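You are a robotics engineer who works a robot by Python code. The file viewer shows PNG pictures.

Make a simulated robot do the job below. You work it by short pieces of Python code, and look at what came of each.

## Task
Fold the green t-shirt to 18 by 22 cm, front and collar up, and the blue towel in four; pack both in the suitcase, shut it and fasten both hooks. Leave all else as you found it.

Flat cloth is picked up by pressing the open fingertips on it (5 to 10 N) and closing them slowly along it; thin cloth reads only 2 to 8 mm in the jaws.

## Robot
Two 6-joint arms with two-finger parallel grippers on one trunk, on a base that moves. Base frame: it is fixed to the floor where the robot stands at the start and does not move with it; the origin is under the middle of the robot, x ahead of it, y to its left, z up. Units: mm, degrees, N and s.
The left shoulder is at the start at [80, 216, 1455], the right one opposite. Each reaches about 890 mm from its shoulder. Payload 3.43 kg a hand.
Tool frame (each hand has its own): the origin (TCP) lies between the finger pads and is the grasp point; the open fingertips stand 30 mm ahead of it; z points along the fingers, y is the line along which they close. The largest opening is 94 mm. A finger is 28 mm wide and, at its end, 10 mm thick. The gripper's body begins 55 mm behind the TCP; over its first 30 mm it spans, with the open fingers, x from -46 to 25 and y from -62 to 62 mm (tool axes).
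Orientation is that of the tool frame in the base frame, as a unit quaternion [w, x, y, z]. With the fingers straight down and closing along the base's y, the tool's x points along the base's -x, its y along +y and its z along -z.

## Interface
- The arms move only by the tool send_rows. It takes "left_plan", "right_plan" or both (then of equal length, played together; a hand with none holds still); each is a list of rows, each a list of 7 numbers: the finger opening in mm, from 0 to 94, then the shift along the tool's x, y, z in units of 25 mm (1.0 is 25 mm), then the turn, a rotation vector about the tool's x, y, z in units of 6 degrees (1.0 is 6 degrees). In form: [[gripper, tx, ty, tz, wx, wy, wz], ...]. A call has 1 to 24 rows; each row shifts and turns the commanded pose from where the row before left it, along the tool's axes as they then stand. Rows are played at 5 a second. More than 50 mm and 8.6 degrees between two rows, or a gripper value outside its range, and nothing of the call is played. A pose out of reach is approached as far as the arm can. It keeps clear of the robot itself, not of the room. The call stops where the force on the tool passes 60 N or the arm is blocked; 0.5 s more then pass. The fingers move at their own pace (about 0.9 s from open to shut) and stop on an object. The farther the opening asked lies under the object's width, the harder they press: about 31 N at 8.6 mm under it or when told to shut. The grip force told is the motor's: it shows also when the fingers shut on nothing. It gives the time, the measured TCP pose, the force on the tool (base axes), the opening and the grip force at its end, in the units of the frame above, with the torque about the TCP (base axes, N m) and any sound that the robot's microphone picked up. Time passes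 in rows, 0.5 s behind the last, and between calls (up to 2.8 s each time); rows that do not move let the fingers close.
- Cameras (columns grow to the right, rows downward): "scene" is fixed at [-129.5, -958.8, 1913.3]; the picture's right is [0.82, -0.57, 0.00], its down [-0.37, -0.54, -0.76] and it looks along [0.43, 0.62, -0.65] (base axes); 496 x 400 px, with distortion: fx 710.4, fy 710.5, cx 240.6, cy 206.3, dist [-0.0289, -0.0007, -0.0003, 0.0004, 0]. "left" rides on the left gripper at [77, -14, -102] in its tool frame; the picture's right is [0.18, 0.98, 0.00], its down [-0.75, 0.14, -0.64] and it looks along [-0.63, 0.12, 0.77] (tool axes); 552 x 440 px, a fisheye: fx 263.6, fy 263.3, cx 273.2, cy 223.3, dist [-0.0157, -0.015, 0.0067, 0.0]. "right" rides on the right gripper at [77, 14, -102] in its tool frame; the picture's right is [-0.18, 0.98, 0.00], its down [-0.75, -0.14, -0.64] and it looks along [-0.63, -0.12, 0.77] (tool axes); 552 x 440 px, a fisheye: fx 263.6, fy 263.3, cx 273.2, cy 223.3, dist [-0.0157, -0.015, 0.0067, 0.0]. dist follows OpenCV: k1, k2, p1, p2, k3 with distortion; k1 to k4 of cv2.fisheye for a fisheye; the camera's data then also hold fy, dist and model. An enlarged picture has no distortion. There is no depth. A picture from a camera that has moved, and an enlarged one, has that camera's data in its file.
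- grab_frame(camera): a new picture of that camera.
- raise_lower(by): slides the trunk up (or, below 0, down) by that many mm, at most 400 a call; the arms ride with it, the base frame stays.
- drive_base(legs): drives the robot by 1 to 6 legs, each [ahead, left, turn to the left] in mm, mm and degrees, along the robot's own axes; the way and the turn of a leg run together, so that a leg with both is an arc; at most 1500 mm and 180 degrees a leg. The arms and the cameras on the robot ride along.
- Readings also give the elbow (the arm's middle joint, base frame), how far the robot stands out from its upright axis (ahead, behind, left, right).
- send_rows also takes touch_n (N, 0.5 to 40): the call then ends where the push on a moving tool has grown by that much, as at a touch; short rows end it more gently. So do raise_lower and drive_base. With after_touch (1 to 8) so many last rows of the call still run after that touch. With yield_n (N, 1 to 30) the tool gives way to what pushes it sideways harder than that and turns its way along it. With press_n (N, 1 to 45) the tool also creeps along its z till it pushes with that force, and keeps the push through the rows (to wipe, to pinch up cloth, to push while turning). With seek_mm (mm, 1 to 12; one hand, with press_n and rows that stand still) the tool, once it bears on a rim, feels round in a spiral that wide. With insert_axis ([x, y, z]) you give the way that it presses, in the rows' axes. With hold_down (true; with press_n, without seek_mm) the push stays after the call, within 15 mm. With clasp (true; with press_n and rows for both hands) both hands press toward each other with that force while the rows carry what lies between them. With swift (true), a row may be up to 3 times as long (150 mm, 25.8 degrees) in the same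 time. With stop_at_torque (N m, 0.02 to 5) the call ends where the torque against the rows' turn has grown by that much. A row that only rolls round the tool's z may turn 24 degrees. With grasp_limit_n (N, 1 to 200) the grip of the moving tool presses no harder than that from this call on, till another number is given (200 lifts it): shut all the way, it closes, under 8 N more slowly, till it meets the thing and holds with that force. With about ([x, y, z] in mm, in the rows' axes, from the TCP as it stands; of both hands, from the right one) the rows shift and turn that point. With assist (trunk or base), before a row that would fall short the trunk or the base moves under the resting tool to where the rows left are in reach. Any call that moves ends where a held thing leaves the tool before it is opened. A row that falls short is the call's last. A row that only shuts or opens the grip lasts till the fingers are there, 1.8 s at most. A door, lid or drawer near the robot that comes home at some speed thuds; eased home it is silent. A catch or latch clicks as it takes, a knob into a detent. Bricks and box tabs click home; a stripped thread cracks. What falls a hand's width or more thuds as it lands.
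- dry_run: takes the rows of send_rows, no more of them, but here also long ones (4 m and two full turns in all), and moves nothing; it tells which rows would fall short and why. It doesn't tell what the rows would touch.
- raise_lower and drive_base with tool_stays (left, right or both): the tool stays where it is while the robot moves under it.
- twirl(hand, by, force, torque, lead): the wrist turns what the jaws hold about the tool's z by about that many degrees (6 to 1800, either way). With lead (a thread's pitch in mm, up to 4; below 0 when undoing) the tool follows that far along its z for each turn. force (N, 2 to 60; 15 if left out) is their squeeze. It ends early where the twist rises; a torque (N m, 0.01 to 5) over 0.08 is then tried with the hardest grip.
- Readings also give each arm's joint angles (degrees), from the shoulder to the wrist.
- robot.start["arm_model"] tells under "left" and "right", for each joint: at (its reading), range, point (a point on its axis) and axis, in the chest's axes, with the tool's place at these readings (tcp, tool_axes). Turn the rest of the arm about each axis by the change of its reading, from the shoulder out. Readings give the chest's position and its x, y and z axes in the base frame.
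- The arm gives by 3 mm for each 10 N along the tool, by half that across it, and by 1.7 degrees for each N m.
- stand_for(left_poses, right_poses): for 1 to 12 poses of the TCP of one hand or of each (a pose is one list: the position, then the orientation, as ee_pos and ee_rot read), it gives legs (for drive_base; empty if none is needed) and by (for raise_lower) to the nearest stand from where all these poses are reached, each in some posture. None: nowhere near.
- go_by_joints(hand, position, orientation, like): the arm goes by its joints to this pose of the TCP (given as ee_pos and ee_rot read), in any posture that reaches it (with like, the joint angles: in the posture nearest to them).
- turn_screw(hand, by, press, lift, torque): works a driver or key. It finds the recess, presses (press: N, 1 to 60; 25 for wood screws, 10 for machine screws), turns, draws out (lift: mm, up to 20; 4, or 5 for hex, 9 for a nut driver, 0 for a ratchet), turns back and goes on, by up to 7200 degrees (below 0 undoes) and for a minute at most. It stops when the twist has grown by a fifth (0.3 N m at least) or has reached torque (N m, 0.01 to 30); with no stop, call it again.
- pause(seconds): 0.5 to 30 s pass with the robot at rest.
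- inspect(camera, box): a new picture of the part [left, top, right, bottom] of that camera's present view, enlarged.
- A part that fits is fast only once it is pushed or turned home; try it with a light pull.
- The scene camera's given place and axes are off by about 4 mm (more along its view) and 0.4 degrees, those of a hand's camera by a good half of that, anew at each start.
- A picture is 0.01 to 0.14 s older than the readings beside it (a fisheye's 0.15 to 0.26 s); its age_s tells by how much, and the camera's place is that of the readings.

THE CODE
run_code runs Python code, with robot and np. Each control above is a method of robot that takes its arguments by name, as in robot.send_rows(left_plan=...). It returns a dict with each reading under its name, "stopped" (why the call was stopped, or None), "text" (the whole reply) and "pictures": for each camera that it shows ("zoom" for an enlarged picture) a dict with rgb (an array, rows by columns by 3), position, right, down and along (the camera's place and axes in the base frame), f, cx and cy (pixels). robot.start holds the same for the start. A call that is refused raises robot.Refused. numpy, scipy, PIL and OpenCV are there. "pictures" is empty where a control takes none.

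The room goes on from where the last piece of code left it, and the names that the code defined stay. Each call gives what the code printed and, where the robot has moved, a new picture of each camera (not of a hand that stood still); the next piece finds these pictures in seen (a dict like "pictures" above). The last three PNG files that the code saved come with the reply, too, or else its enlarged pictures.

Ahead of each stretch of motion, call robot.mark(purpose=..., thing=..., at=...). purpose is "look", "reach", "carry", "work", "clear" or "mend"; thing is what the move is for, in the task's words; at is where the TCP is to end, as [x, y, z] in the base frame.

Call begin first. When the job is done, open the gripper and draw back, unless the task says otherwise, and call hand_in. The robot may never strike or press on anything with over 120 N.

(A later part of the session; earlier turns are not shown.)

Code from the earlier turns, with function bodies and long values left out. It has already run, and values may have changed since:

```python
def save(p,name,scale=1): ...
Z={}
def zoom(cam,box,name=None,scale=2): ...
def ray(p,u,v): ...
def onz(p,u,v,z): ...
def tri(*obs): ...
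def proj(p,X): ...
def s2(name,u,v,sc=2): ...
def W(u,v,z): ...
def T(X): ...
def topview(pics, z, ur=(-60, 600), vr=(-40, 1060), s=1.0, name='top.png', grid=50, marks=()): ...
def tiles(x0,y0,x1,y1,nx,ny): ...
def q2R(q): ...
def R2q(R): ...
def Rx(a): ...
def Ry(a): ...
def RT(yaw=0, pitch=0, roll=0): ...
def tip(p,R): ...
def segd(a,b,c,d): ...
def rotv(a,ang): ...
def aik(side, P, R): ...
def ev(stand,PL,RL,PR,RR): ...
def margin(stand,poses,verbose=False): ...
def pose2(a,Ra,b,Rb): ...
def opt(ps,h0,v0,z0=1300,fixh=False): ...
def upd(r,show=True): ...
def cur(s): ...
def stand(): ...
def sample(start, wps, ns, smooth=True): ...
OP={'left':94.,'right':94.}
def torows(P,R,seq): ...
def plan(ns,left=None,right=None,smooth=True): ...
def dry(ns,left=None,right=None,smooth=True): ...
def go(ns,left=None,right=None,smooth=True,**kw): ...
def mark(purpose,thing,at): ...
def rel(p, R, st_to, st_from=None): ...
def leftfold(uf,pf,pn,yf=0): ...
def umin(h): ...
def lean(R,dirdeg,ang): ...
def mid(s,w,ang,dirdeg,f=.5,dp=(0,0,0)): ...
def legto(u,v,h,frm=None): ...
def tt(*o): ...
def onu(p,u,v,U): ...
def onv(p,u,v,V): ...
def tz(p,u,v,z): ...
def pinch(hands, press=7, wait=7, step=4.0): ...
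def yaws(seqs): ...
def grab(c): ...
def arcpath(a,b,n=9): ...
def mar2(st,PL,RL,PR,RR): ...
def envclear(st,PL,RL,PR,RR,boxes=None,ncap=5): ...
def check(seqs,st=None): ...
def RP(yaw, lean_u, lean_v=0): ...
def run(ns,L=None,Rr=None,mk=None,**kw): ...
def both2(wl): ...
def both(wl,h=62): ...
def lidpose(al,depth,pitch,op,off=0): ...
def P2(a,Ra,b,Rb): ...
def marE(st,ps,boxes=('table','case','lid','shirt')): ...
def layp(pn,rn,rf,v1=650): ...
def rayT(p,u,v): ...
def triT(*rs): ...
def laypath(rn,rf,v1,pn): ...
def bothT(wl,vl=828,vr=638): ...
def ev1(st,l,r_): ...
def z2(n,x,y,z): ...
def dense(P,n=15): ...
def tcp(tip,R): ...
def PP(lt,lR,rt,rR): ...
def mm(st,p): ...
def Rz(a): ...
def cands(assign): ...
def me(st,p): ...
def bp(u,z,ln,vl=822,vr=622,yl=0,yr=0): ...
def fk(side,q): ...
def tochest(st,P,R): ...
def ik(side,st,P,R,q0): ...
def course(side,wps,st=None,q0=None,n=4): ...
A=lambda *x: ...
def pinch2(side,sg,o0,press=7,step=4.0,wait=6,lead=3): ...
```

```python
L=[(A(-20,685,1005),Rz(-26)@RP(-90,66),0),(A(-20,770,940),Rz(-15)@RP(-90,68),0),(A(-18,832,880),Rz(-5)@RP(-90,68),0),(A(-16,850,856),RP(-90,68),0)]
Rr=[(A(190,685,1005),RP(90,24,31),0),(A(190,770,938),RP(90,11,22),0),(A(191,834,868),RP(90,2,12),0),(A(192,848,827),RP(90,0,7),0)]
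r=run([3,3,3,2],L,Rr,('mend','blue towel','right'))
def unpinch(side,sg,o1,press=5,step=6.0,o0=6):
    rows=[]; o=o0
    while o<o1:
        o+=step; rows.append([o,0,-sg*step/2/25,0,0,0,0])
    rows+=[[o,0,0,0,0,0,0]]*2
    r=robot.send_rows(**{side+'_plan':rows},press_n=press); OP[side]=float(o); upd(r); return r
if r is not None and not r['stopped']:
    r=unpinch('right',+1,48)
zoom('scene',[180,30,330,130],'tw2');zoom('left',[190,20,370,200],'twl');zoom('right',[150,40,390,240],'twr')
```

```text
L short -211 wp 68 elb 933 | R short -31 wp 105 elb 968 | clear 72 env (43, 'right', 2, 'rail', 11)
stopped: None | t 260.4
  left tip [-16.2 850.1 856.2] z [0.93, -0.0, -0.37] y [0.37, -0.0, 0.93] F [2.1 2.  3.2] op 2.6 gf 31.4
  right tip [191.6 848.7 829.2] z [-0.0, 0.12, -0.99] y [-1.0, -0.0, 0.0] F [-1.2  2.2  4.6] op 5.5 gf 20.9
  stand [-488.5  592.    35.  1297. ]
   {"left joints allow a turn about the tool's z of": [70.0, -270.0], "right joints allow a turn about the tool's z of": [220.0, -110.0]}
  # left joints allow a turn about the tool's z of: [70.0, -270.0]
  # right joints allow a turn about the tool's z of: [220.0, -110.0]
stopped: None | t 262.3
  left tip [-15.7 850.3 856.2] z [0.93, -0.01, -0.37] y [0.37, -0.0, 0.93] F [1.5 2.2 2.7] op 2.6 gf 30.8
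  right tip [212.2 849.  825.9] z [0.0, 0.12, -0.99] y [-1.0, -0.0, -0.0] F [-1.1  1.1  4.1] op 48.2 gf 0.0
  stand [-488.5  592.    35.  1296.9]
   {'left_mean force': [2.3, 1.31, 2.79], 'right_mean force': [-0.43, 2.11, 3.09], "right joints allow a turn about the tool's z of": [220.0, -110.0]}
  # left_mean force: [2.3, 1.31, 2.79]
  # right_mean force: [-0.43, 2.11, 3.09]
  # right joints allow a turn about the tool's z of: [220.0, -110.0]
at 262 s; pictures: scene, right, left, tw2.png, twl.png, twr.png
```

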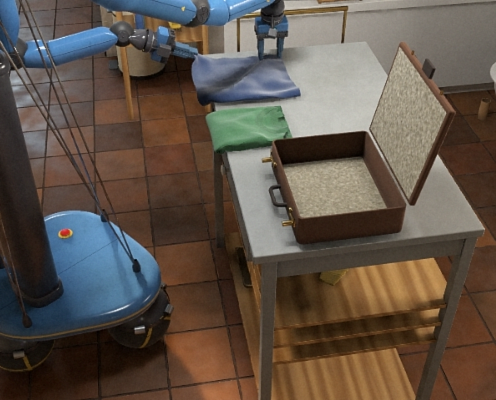

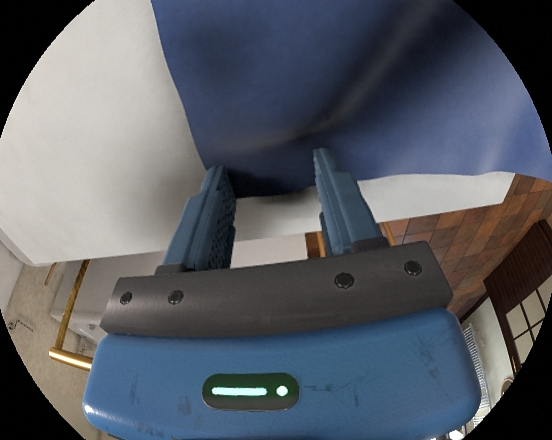

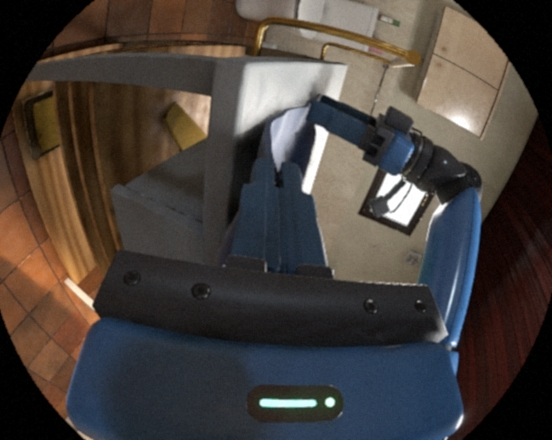

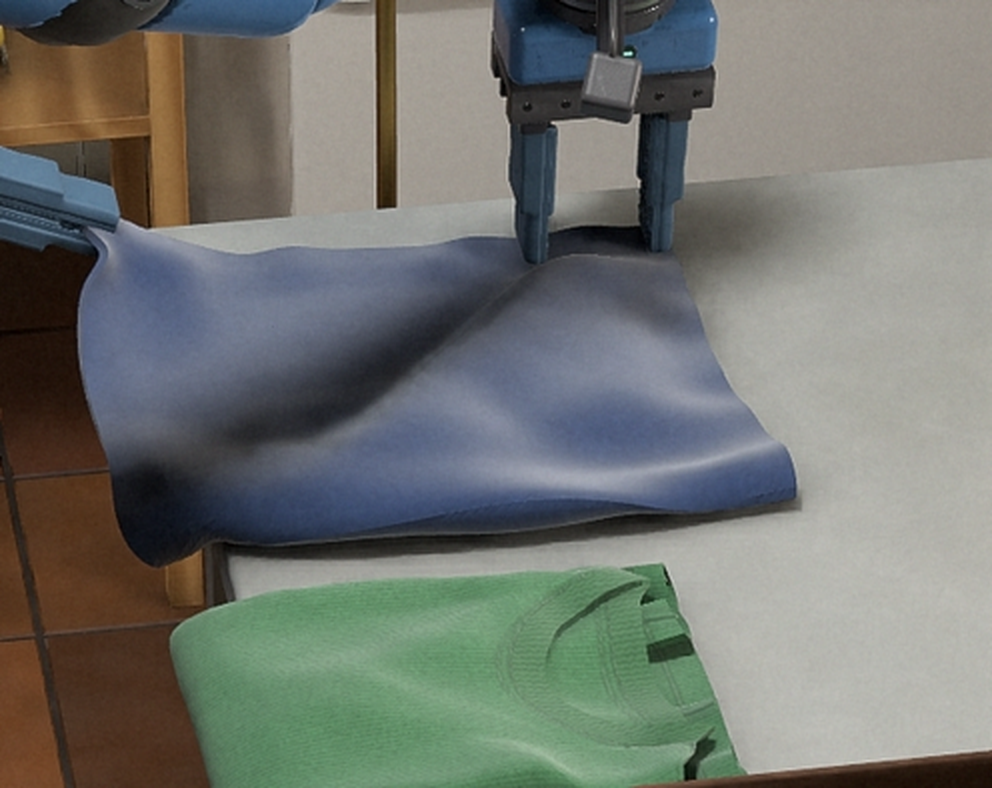

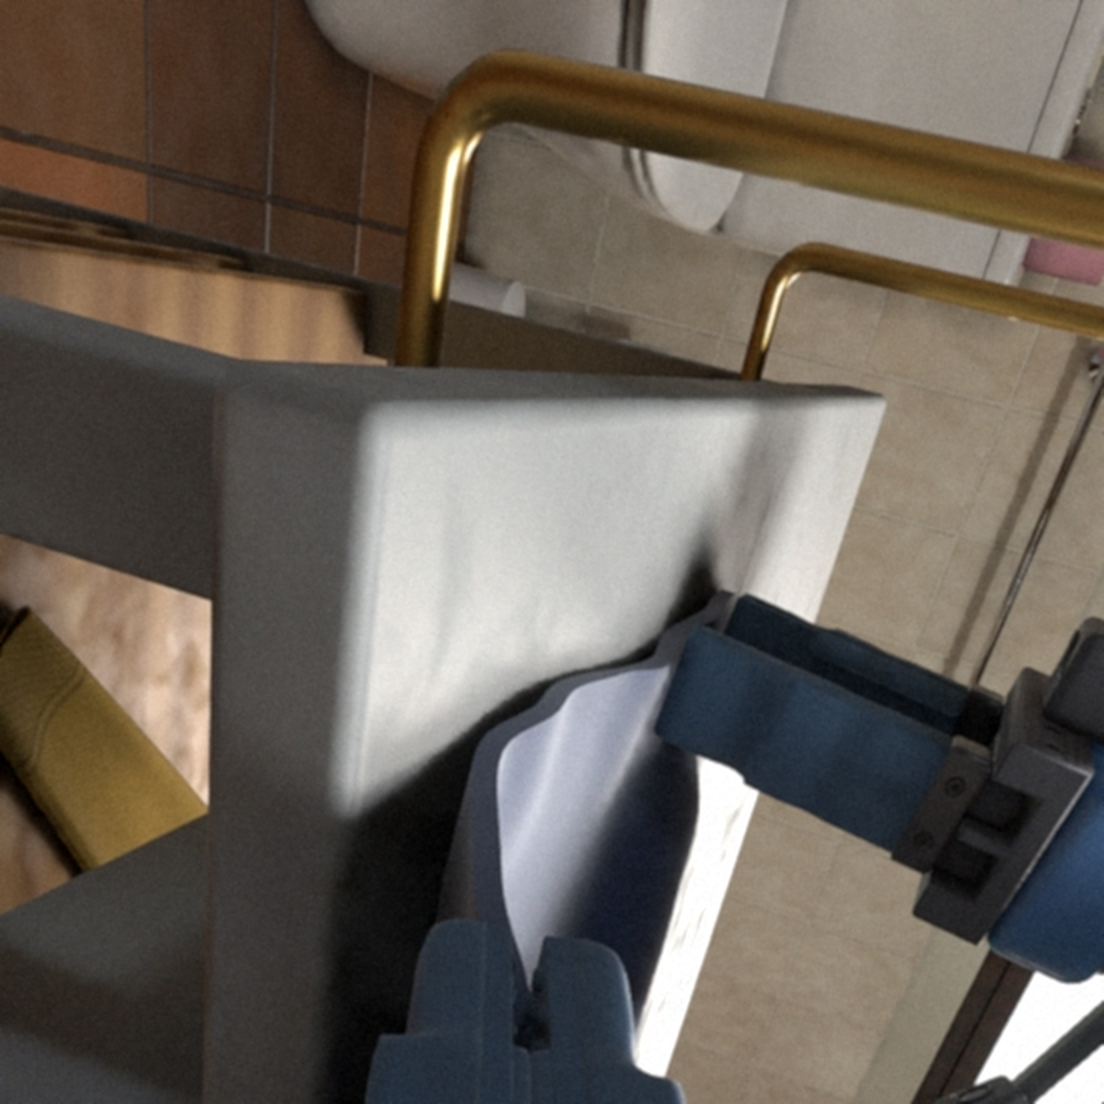

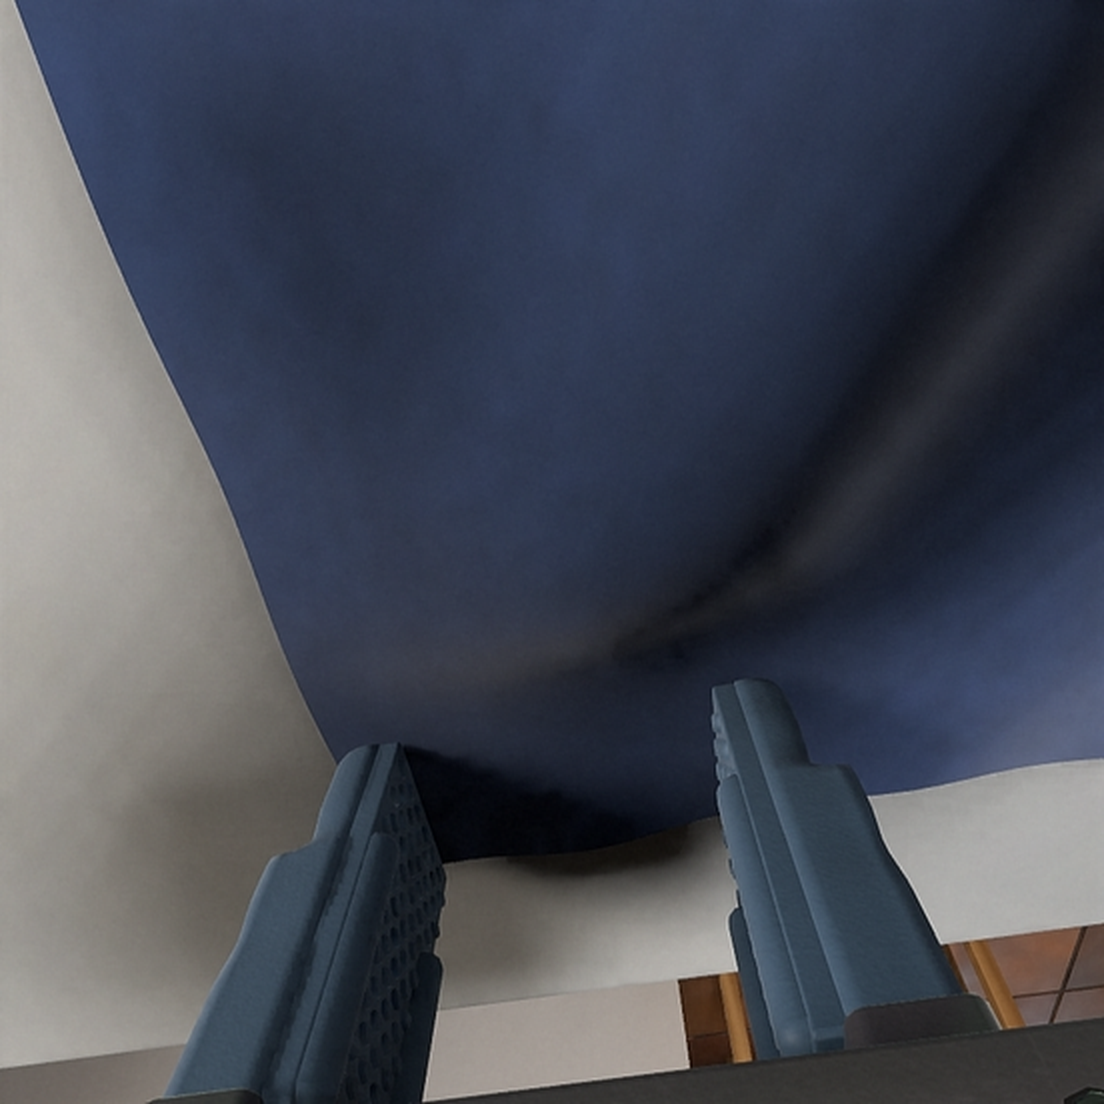

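```python
print(z2('twr',500,858,826),z2('twr',700,818,826),z2('twr',900,793,826),z2('twr',335,760,826))
Rr=[(A(211,851,836),RP(90,0,6),46),(A(208,860,836),RP(90,0,5),44),(A(208,861,828),RP(90,0,5),44)]
course('right',Rr)
r=run([1,1,1],None,Rr,('mend','blue towel','right'))
if r is not None and not r['stopped']:
    r=pinch2('right',+1,44,step=5.0,lead=2,wait=5)
zoom('left',[260,60,360,160],'twl');zoom('right',[150,40,390,240],'twr')
```

```text
[226.4 859.  826. ] [190.5 857.  826. ] [156.9 858.3 826. ] [247.4 833.5 826. ]
   right [211. 851. 836.] [ -1.  52.  38.   5. -87. -55.] 
   right [208. 860. 836.] [ -2.  55.  34.   4. -85. -54.] 
   right [208. 861. 828.] [ -2.  55.  30.   4. -83. -54.] 
L short -211 wp 31 elb 933 | R short -8 wp 87 elb 1105 | clear 148 env (26, 'right', 2, 'rail', 3)
stopped: None | t 263.5
  left tip [-15.5 850.3 856.2] z [0.93, -0.01, -0.37] y [0.37, -0.0, 0.93] F [0.8 2.8 2. ] op 2.6 gf 31.2
  right tip [207.4 860.9 827.2] z [-0.01, 0.09, -1.0] y [-1.0, -0.0, 0.01] F [-1.6  2.1  1.7] op 43.2 gf 0.1
  stand [-488.5  592.    35.  1296.9]
   {"right joints allow a turn about the tool's z of": [220.0, -110.0]}
  # right joints allow a turn about the tool's z of: [220.0, -110.0]
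stopped: None | t 271.4
  left tip [-16.1 850.  856.4] z [0.93, -0.01, -0.37] y [0.37, -0.0, 0.93] F [0.8 2.8 2. ] op 2.6 gf 31.1
  right tip [188.7 861.9 824.8] z [-0.0, 0.09, -1.0] y [-1.0, -0.0, 0.0] F [-0.4  3.1  7. ] op 5.3 gf 7.7
  stand [-488.5  592.    35.  1296.9]
   {'left_mean force': [1.93, 2.19, 2.01], 'right_mean force': [1.08, 2.99, 7.02], "right joints allow a turn about the tool's z of": [220.0, -120.0]}
  # left_mean force: [1.93, 2.19, 2.01]
  # right_mean force: [1.08, 2.99, 7.02]
  # right joints allow a turn about the tool's z of: [220.0, -120.0]
at 271 s; pictures: scene, right, twl.png, twr.png
```

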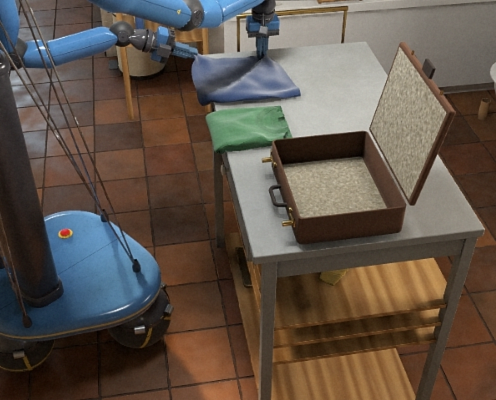

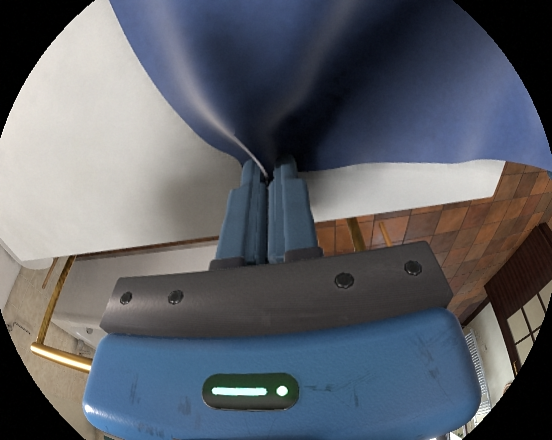

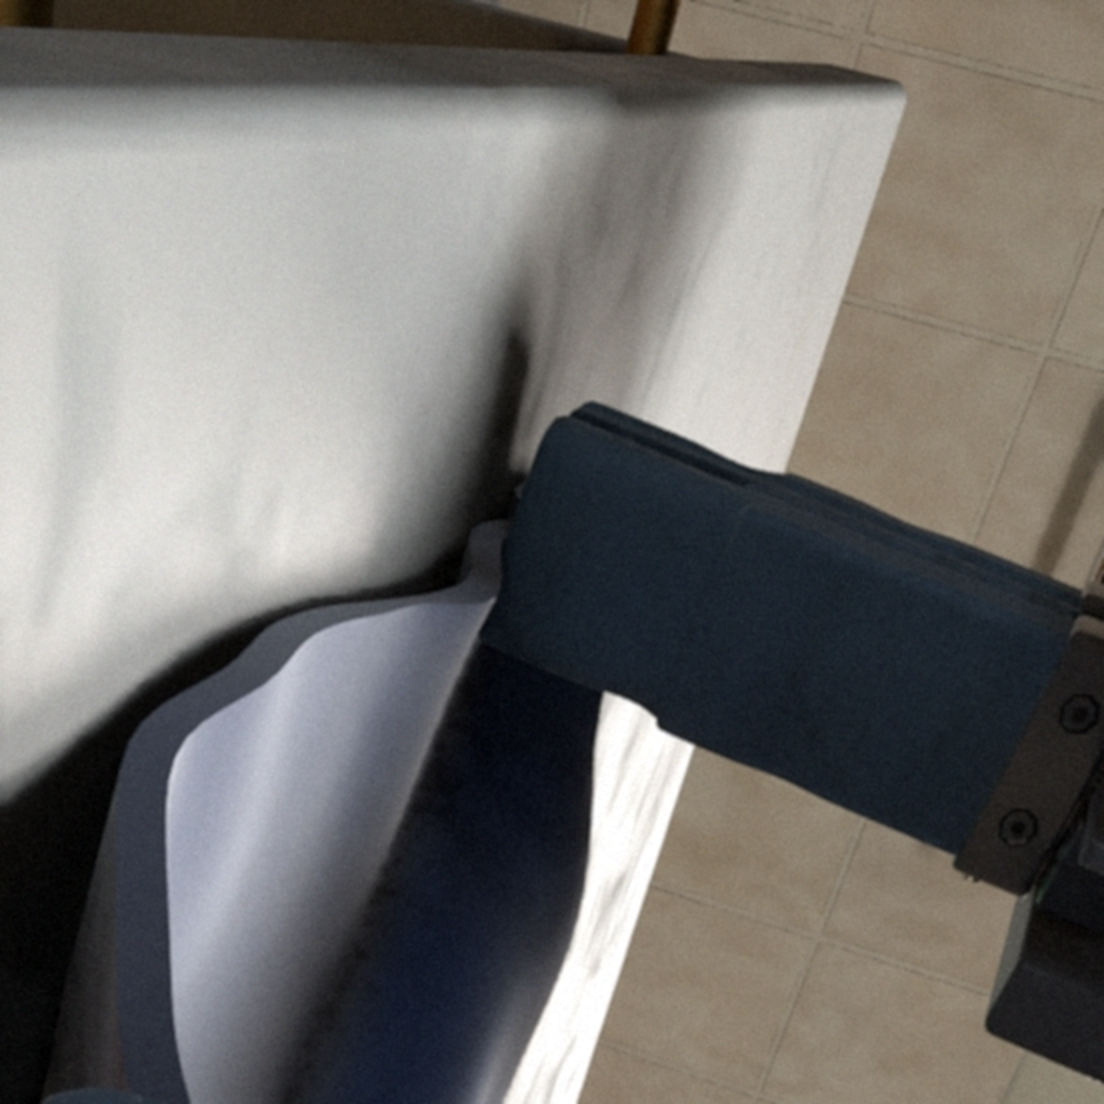

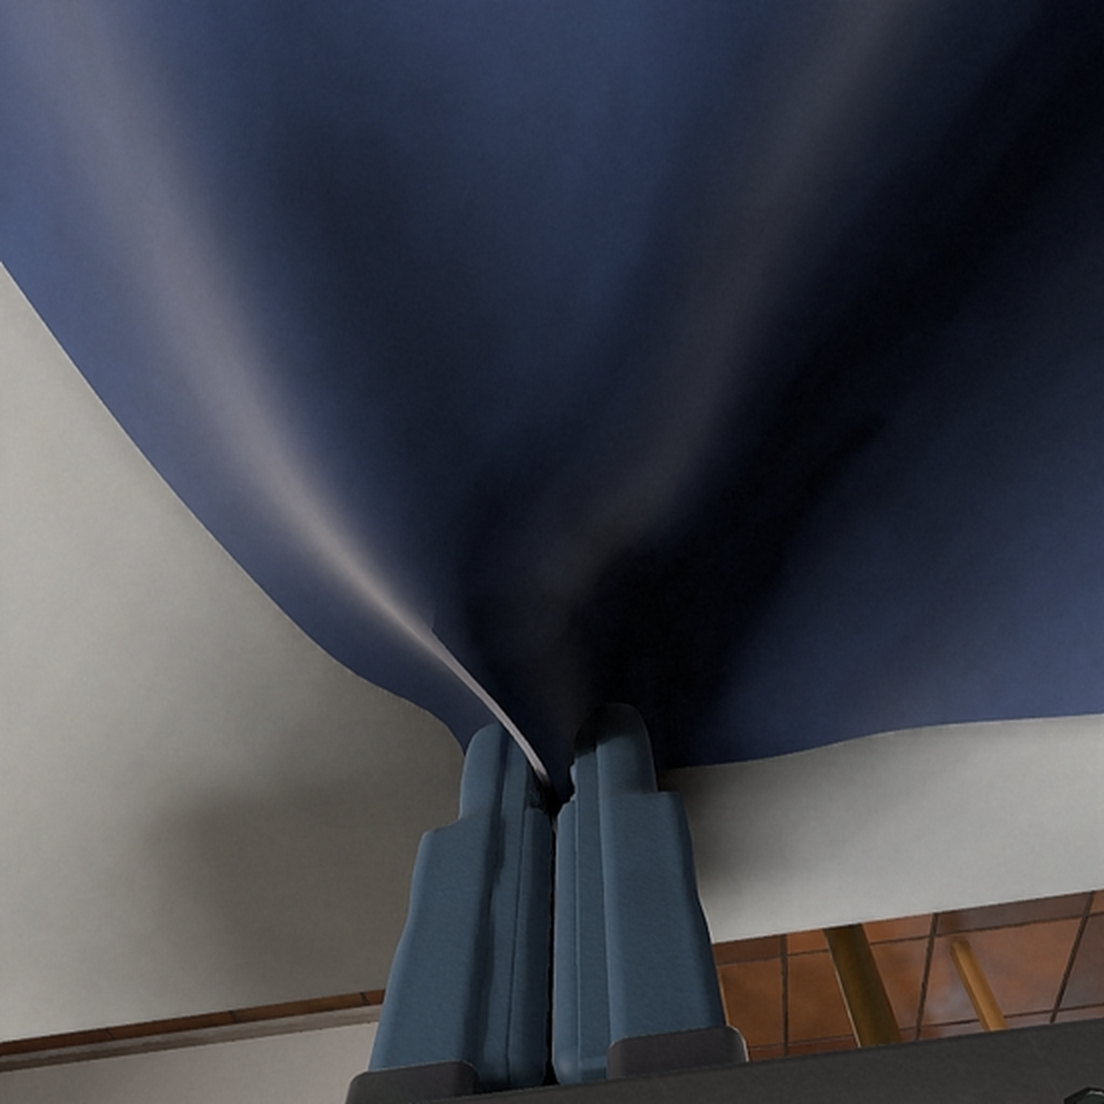

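```python
L=[(A(-16,850,857),RP(-90,68),0),(A(-18,838,905),RP(-90,64),0),(A(-18,815,985),Rz(-3)@RP(-90,56),0)]
Rr=[(A(189,861,829),RP(90,0,5),0),(A(190,846,895),RP(90,6,9),0),(A(190,825,988),RP(90,18,16),0)]
r=run([2,2,3],L,Rr,('mend','blue towel'))
zoom('scene',[170,0,330,130],'tw2');zoom('left',[100,0,380,220],'twl')
```

```text
L short -211 wp 74 elb 933 | R short -22 wp 106 elb 1029 | clear 82 env (26, 'right', 2, 'rail', 1)
stopped: None | t 274.2
  left tip [-17.1 815.2 984.8] z [0.83, -0.04, -0.56] y [0.56, -0.03, 0.83] F [ 2.9  2.3 -0.2] op 2.4 gf 31.1
  right tip [189.3 824.5 984.6] z [0.31, 0.26, -0.92] y [-0.95, 0.09, -0.3] F [-1.1  0.8  1.5] op 5.0 gf 7.4
  stand [-488.5  592.    35.  1296.8]
   {"left joints allow a turn about the tool's z of": [70.0, -260.0], "right joints allow a turn about the tool's z of": [220.0, -120.0]}
  # left joints allow a turn about the tool's z of: [70.0, -260.0]
  # right joints allow a turn about the tool's z of: [220.0, -120.0]
at 274 s; pictures: scene, right, left, tw2.png, twl.png
```

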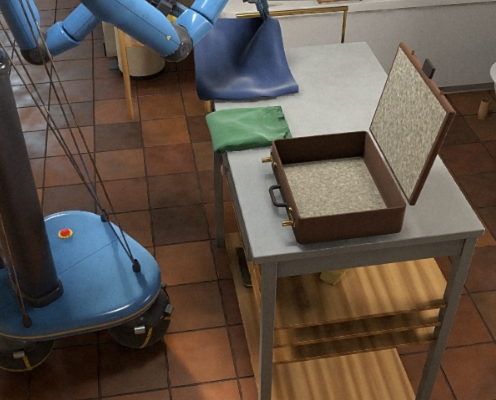

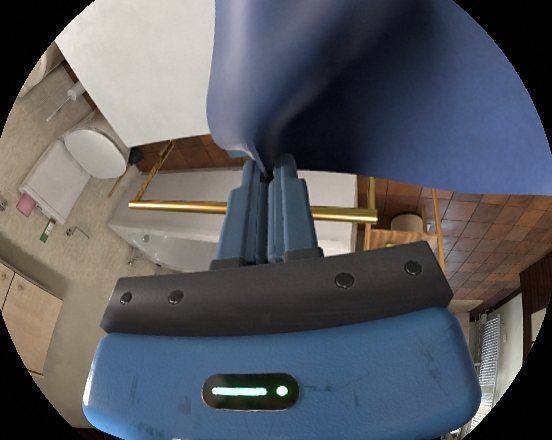

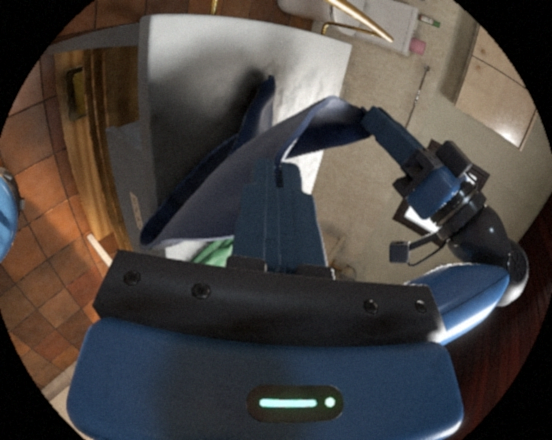

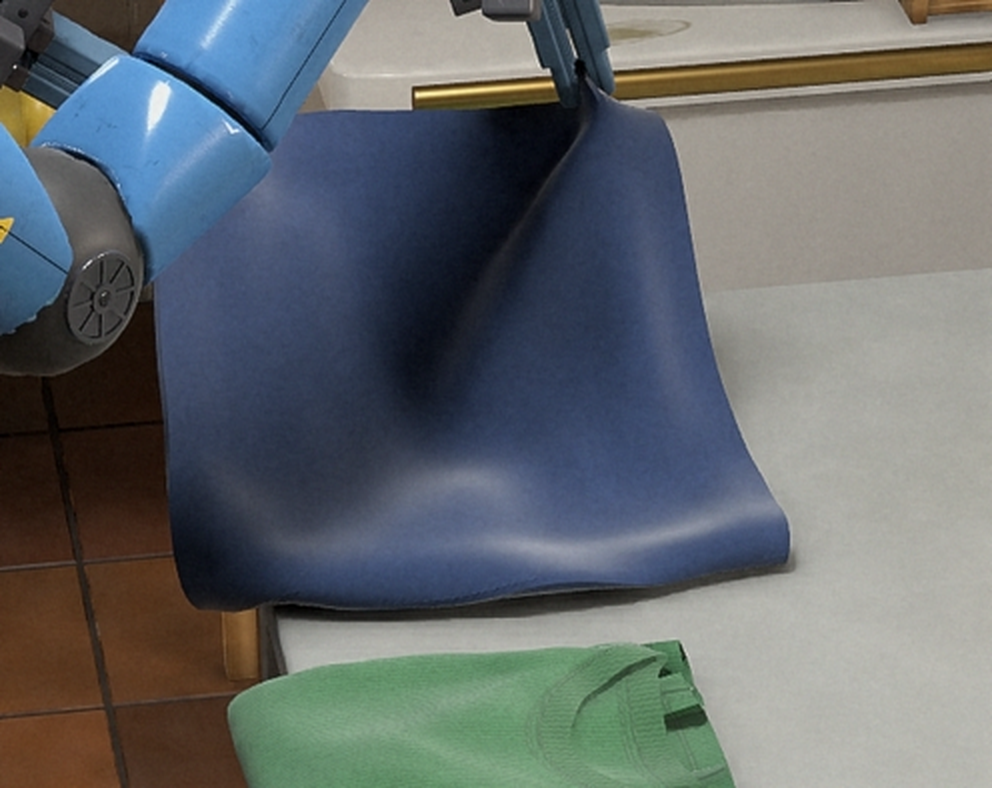

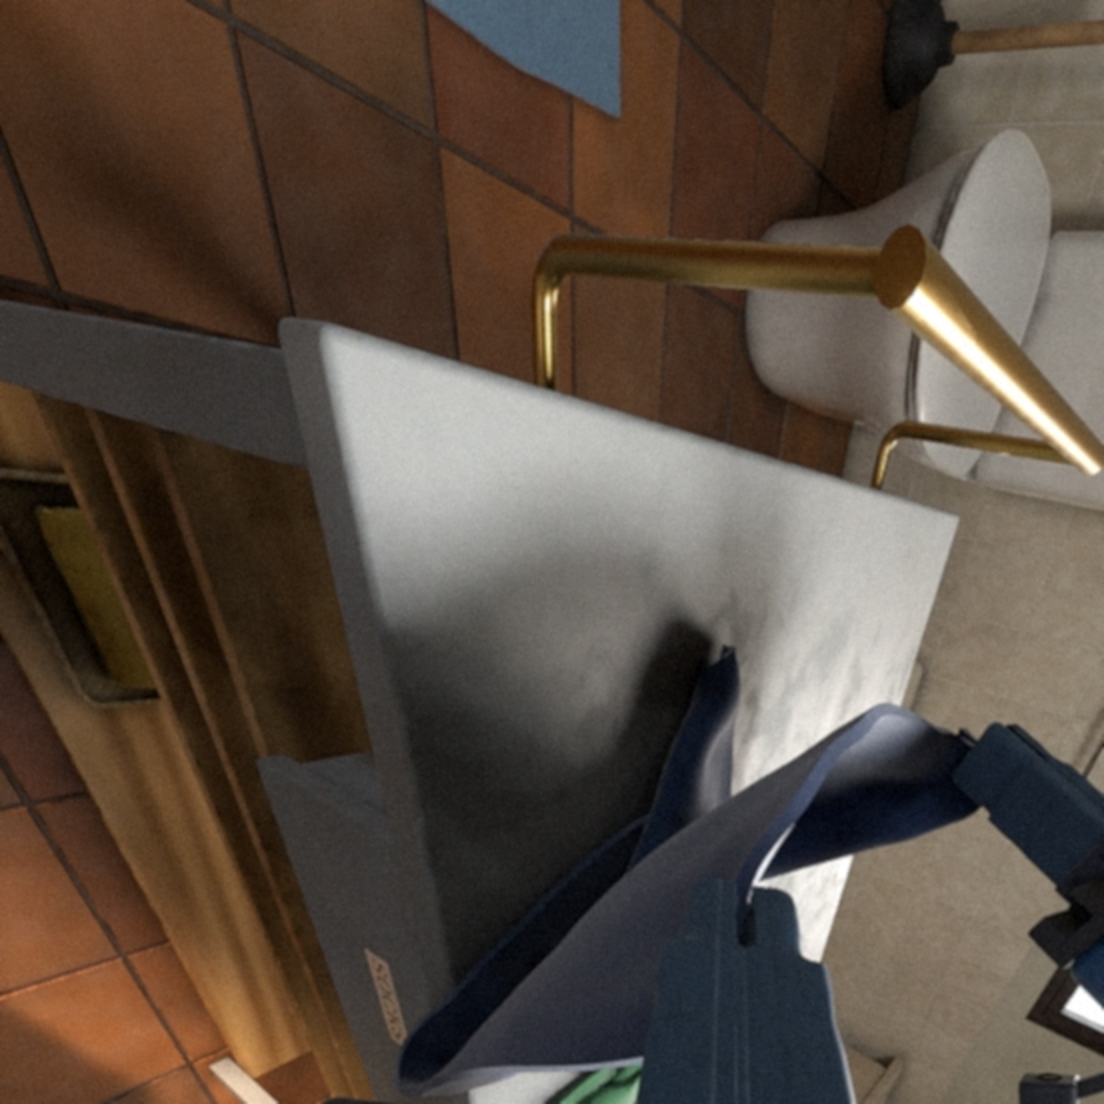

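```python
L=[(A(-18,822,1130),Rz(-3)@RP(-90,62),0),(A(-18,836,1305),Rz(-3)@RP(-90,76),0)]
Rr=[(A(190,828,1130),RP(90,26,38),0),(A(190,840,1305),RP(90,32,62),0)]
course('left',L);course('right',Rr)
for l,r_ in zip(L,Rr): print(ev1(stand(),l,r_), round(me(stand(),PP(l[0],l[1],r_[0],r_[1]))))
r=run([5,6],L,Rr,('mend','blue towel'))
zoom('scene',[170,0,330,130],'tw2');zoom('left',[40,20,320,240],'twl')
```

```text
left [ -18.  822. 1130.] [-32.  19. 136.   6. -93. -93.] 
   left [ -18.  836. 1305.] [ -29.   40.  139.    9. -103.  -90.] 
   right [ 190.  828. 1130.] [   4.   40.  110.   15. -106.  -40.] 
   right [ 190.  840. 1305.] [   6.   51.  115.   24. -101.  -22.] 
L short -357 wp 93 yaw -32 elb 967 R short -231 wp 106 yaw -3 elb 1042 clr 94 29
L short -374 wp 103 yaw -29 elb 1045 R short -254 wp 101 yaw -6 elb 1099 clr 85 20
L short -317 wp 103 elb 942 | R short -177 wp 107 elb 1028 | clear 85 env (124, 'right', 0, 'shirt', 2)
stopped: None | t 277.1
  left tip [ -18.6  836.3 1304.7] z [0.97, -0.05, -0.24] y [0.24, -0.01, 0.97] F [3.6 2.8 1.1] op 2.4 gf 31.4
  right tip [ 190.2  840.4 1305.2] z [0.52, 0.75, -0.4] y [-0.85, 0.46, -0.25] F [-0.   0.1  2.3] op 5.0 gf 6.9
  stand [-488.5  592.    35.  1296.8]
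   {"left joints allow a turn about the tool's z of": [80.0, -260.0], "right joints allow a turn about the tool's z of": [190.0, -150.0]}
  # left joints allow a turn about the tool's z of: [80.0, -260.0]
  # right joints allow a turn about the tool's z of: [190.0, -150.0]
at 278 s; pictures: scene, right, left, tw2.png, twl.png
```

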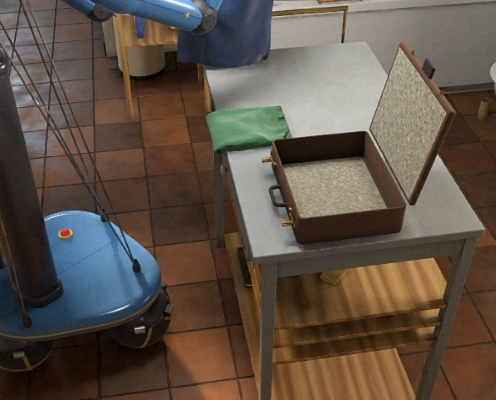

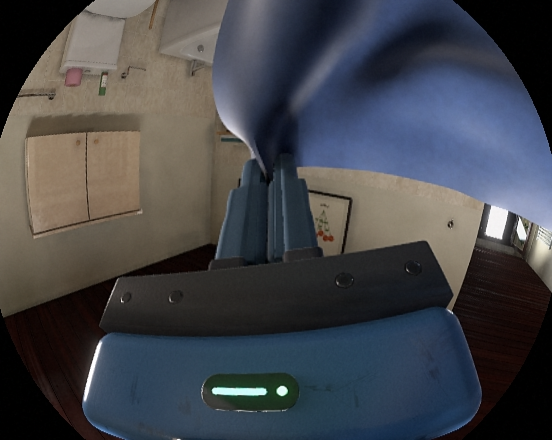

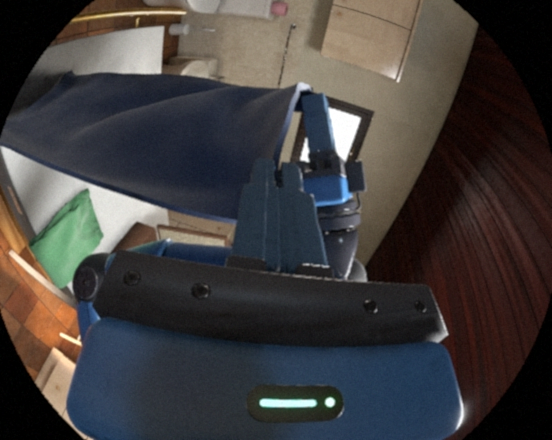

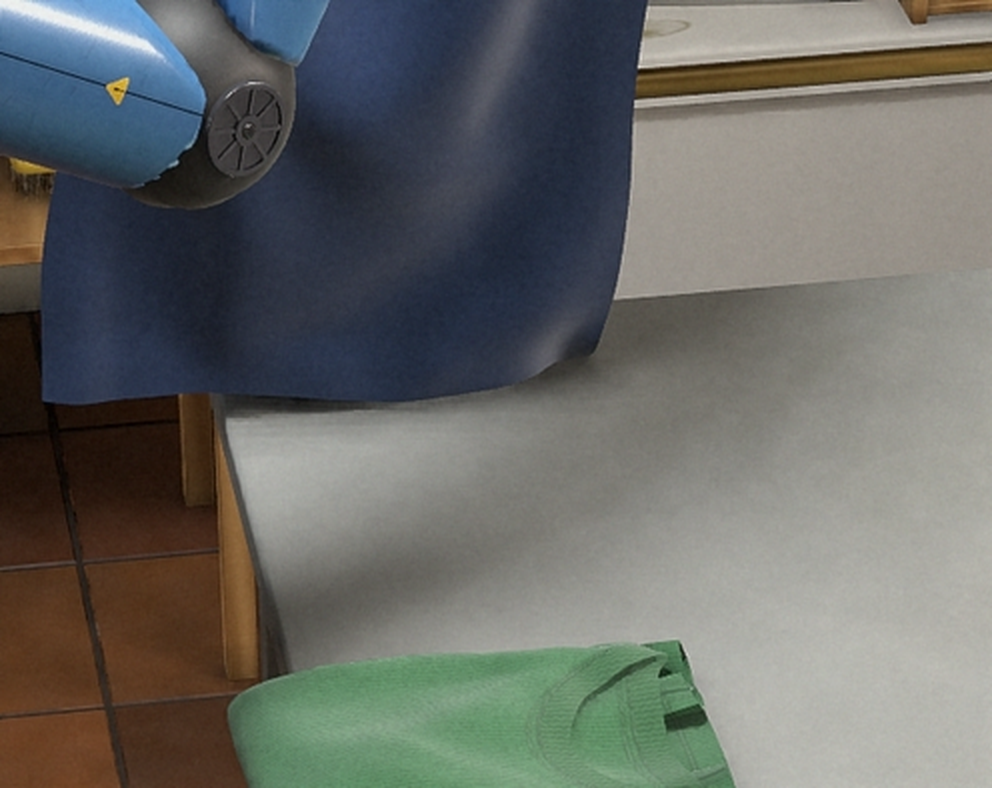

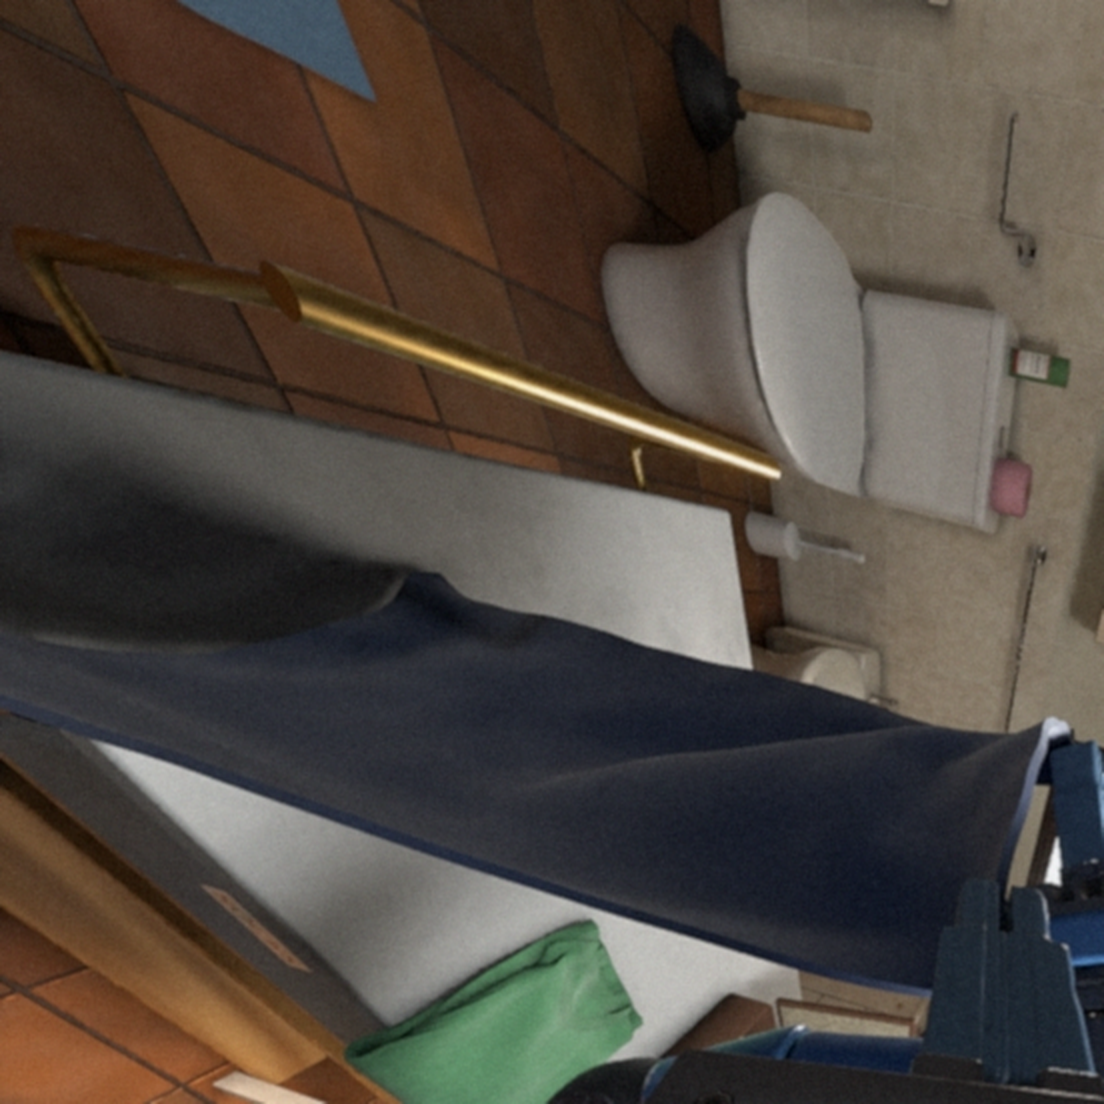

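```python
zoom('scene',[170,10,290,100],'c2'); zoom('left',[0,40,130,170],'c1')
print(tt(s2('tw2',597,352),s2('twl',408,573)))
for v in (790,810,830):
    print(v,[np.round(onv(*s2('tw2',x,y),v),0) for x,y in ((43,402),(215,394),(380,402),(520,380))])
```

```text
(array([189.2, 844.3, 821.5]), [7.3, 7.3])
790 [array([-94., 790., 854.]), array([ -9., 790., 851.]), array([ 74., 790., 839.]), array([145., 790., 844.])]
810 [array([-93., 810., 843.]), array([ -7., 810., 840.]), array([ 77., 810., 827.]), array([148., 810., 833.])]
830 [array([-91., 830., 832.]), array([ -4., 830., 828.]), array([ 80., 830., 816.]), array([152., 830., 822.])]
at 281 s; pictures: c2.png, c1.png
```

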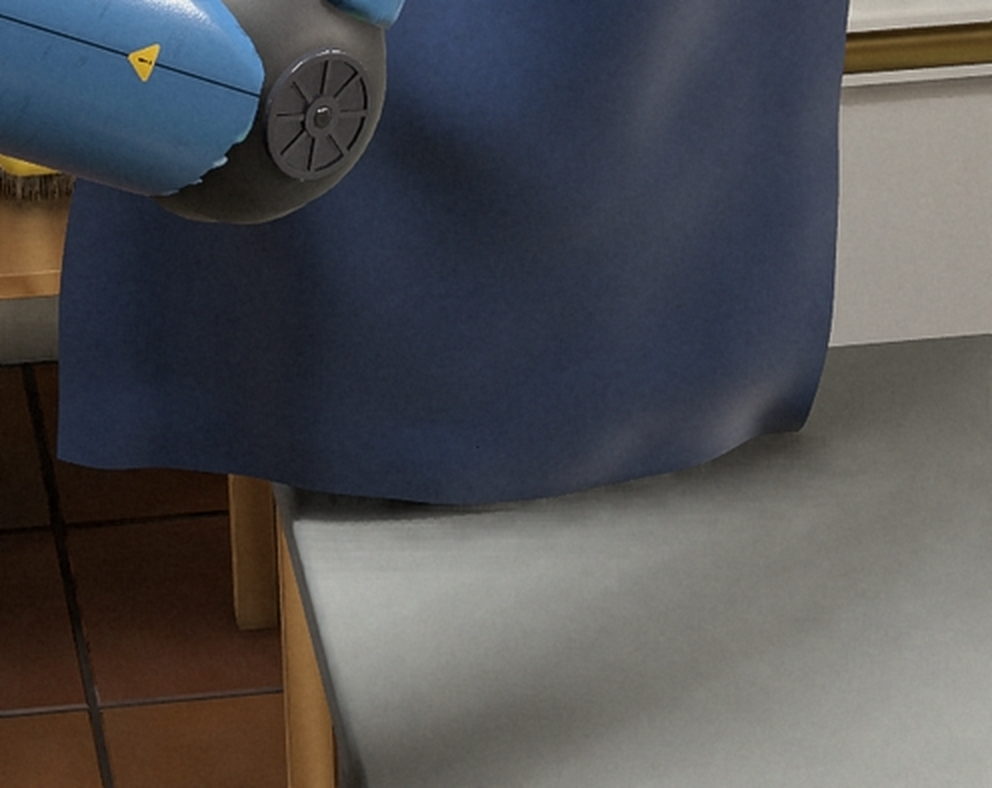

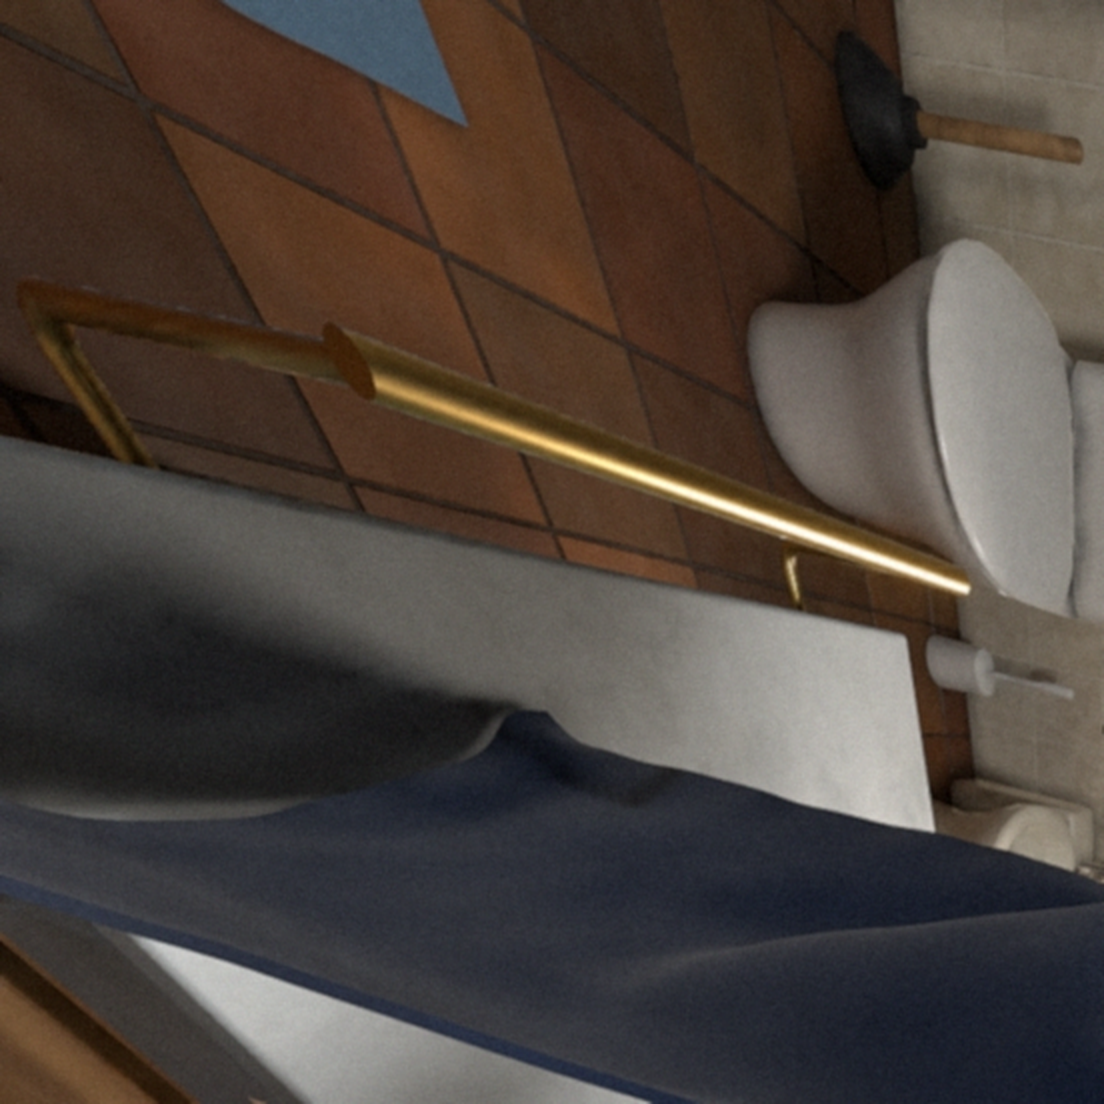

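```python
L=[(A(-14,846,1313),Rz(-3)@RP(-90,76),0)]
Rr=[(A(194,852,1331),RP(90,32,62),0)]
r=run([3],L,Rr,('mend','blue towel'))
zoom('scene',[170,10,290,100],'c2'); zoom('left',[0,40,130,170],'c1')
```

```text
L short -367 wp 104 elb 1046 | R short -238 wp 102 elb 1108 | clear 87 env (193, 'right', 0, 'shirt', 1)
stopped: None | t 285.0
  left tip [ -13.8  846.2 1312.5] z [0.97, -0.05, -0.25] y [0.25, -0.01, 0.97] F [2.4 2.3 1.8] op 2.4 gf 30.6
  right tip [ 193.4  852.1 1330.3] z [0.53, 0.75, -0.39] y [-0.85, 0.47, -0.25] F [-0.3  1.4  1.2] op 5.0 gf 7.2
  stand [-488.5  592.    35.  1296.8]
   {"left joints allow a turn about the tool's z of": [80.0, -260.0], "right joints allow a turn about the tool's z of": [190.0, -150.0]}
  # left joints allow a turn about the tool's z of: [80.0, -260.0]
  # right joints allow a turn about the tool's z of: [190.0, -150.0]
at 286 s; pictures: scene, right, left, c2.png, c1.png
```

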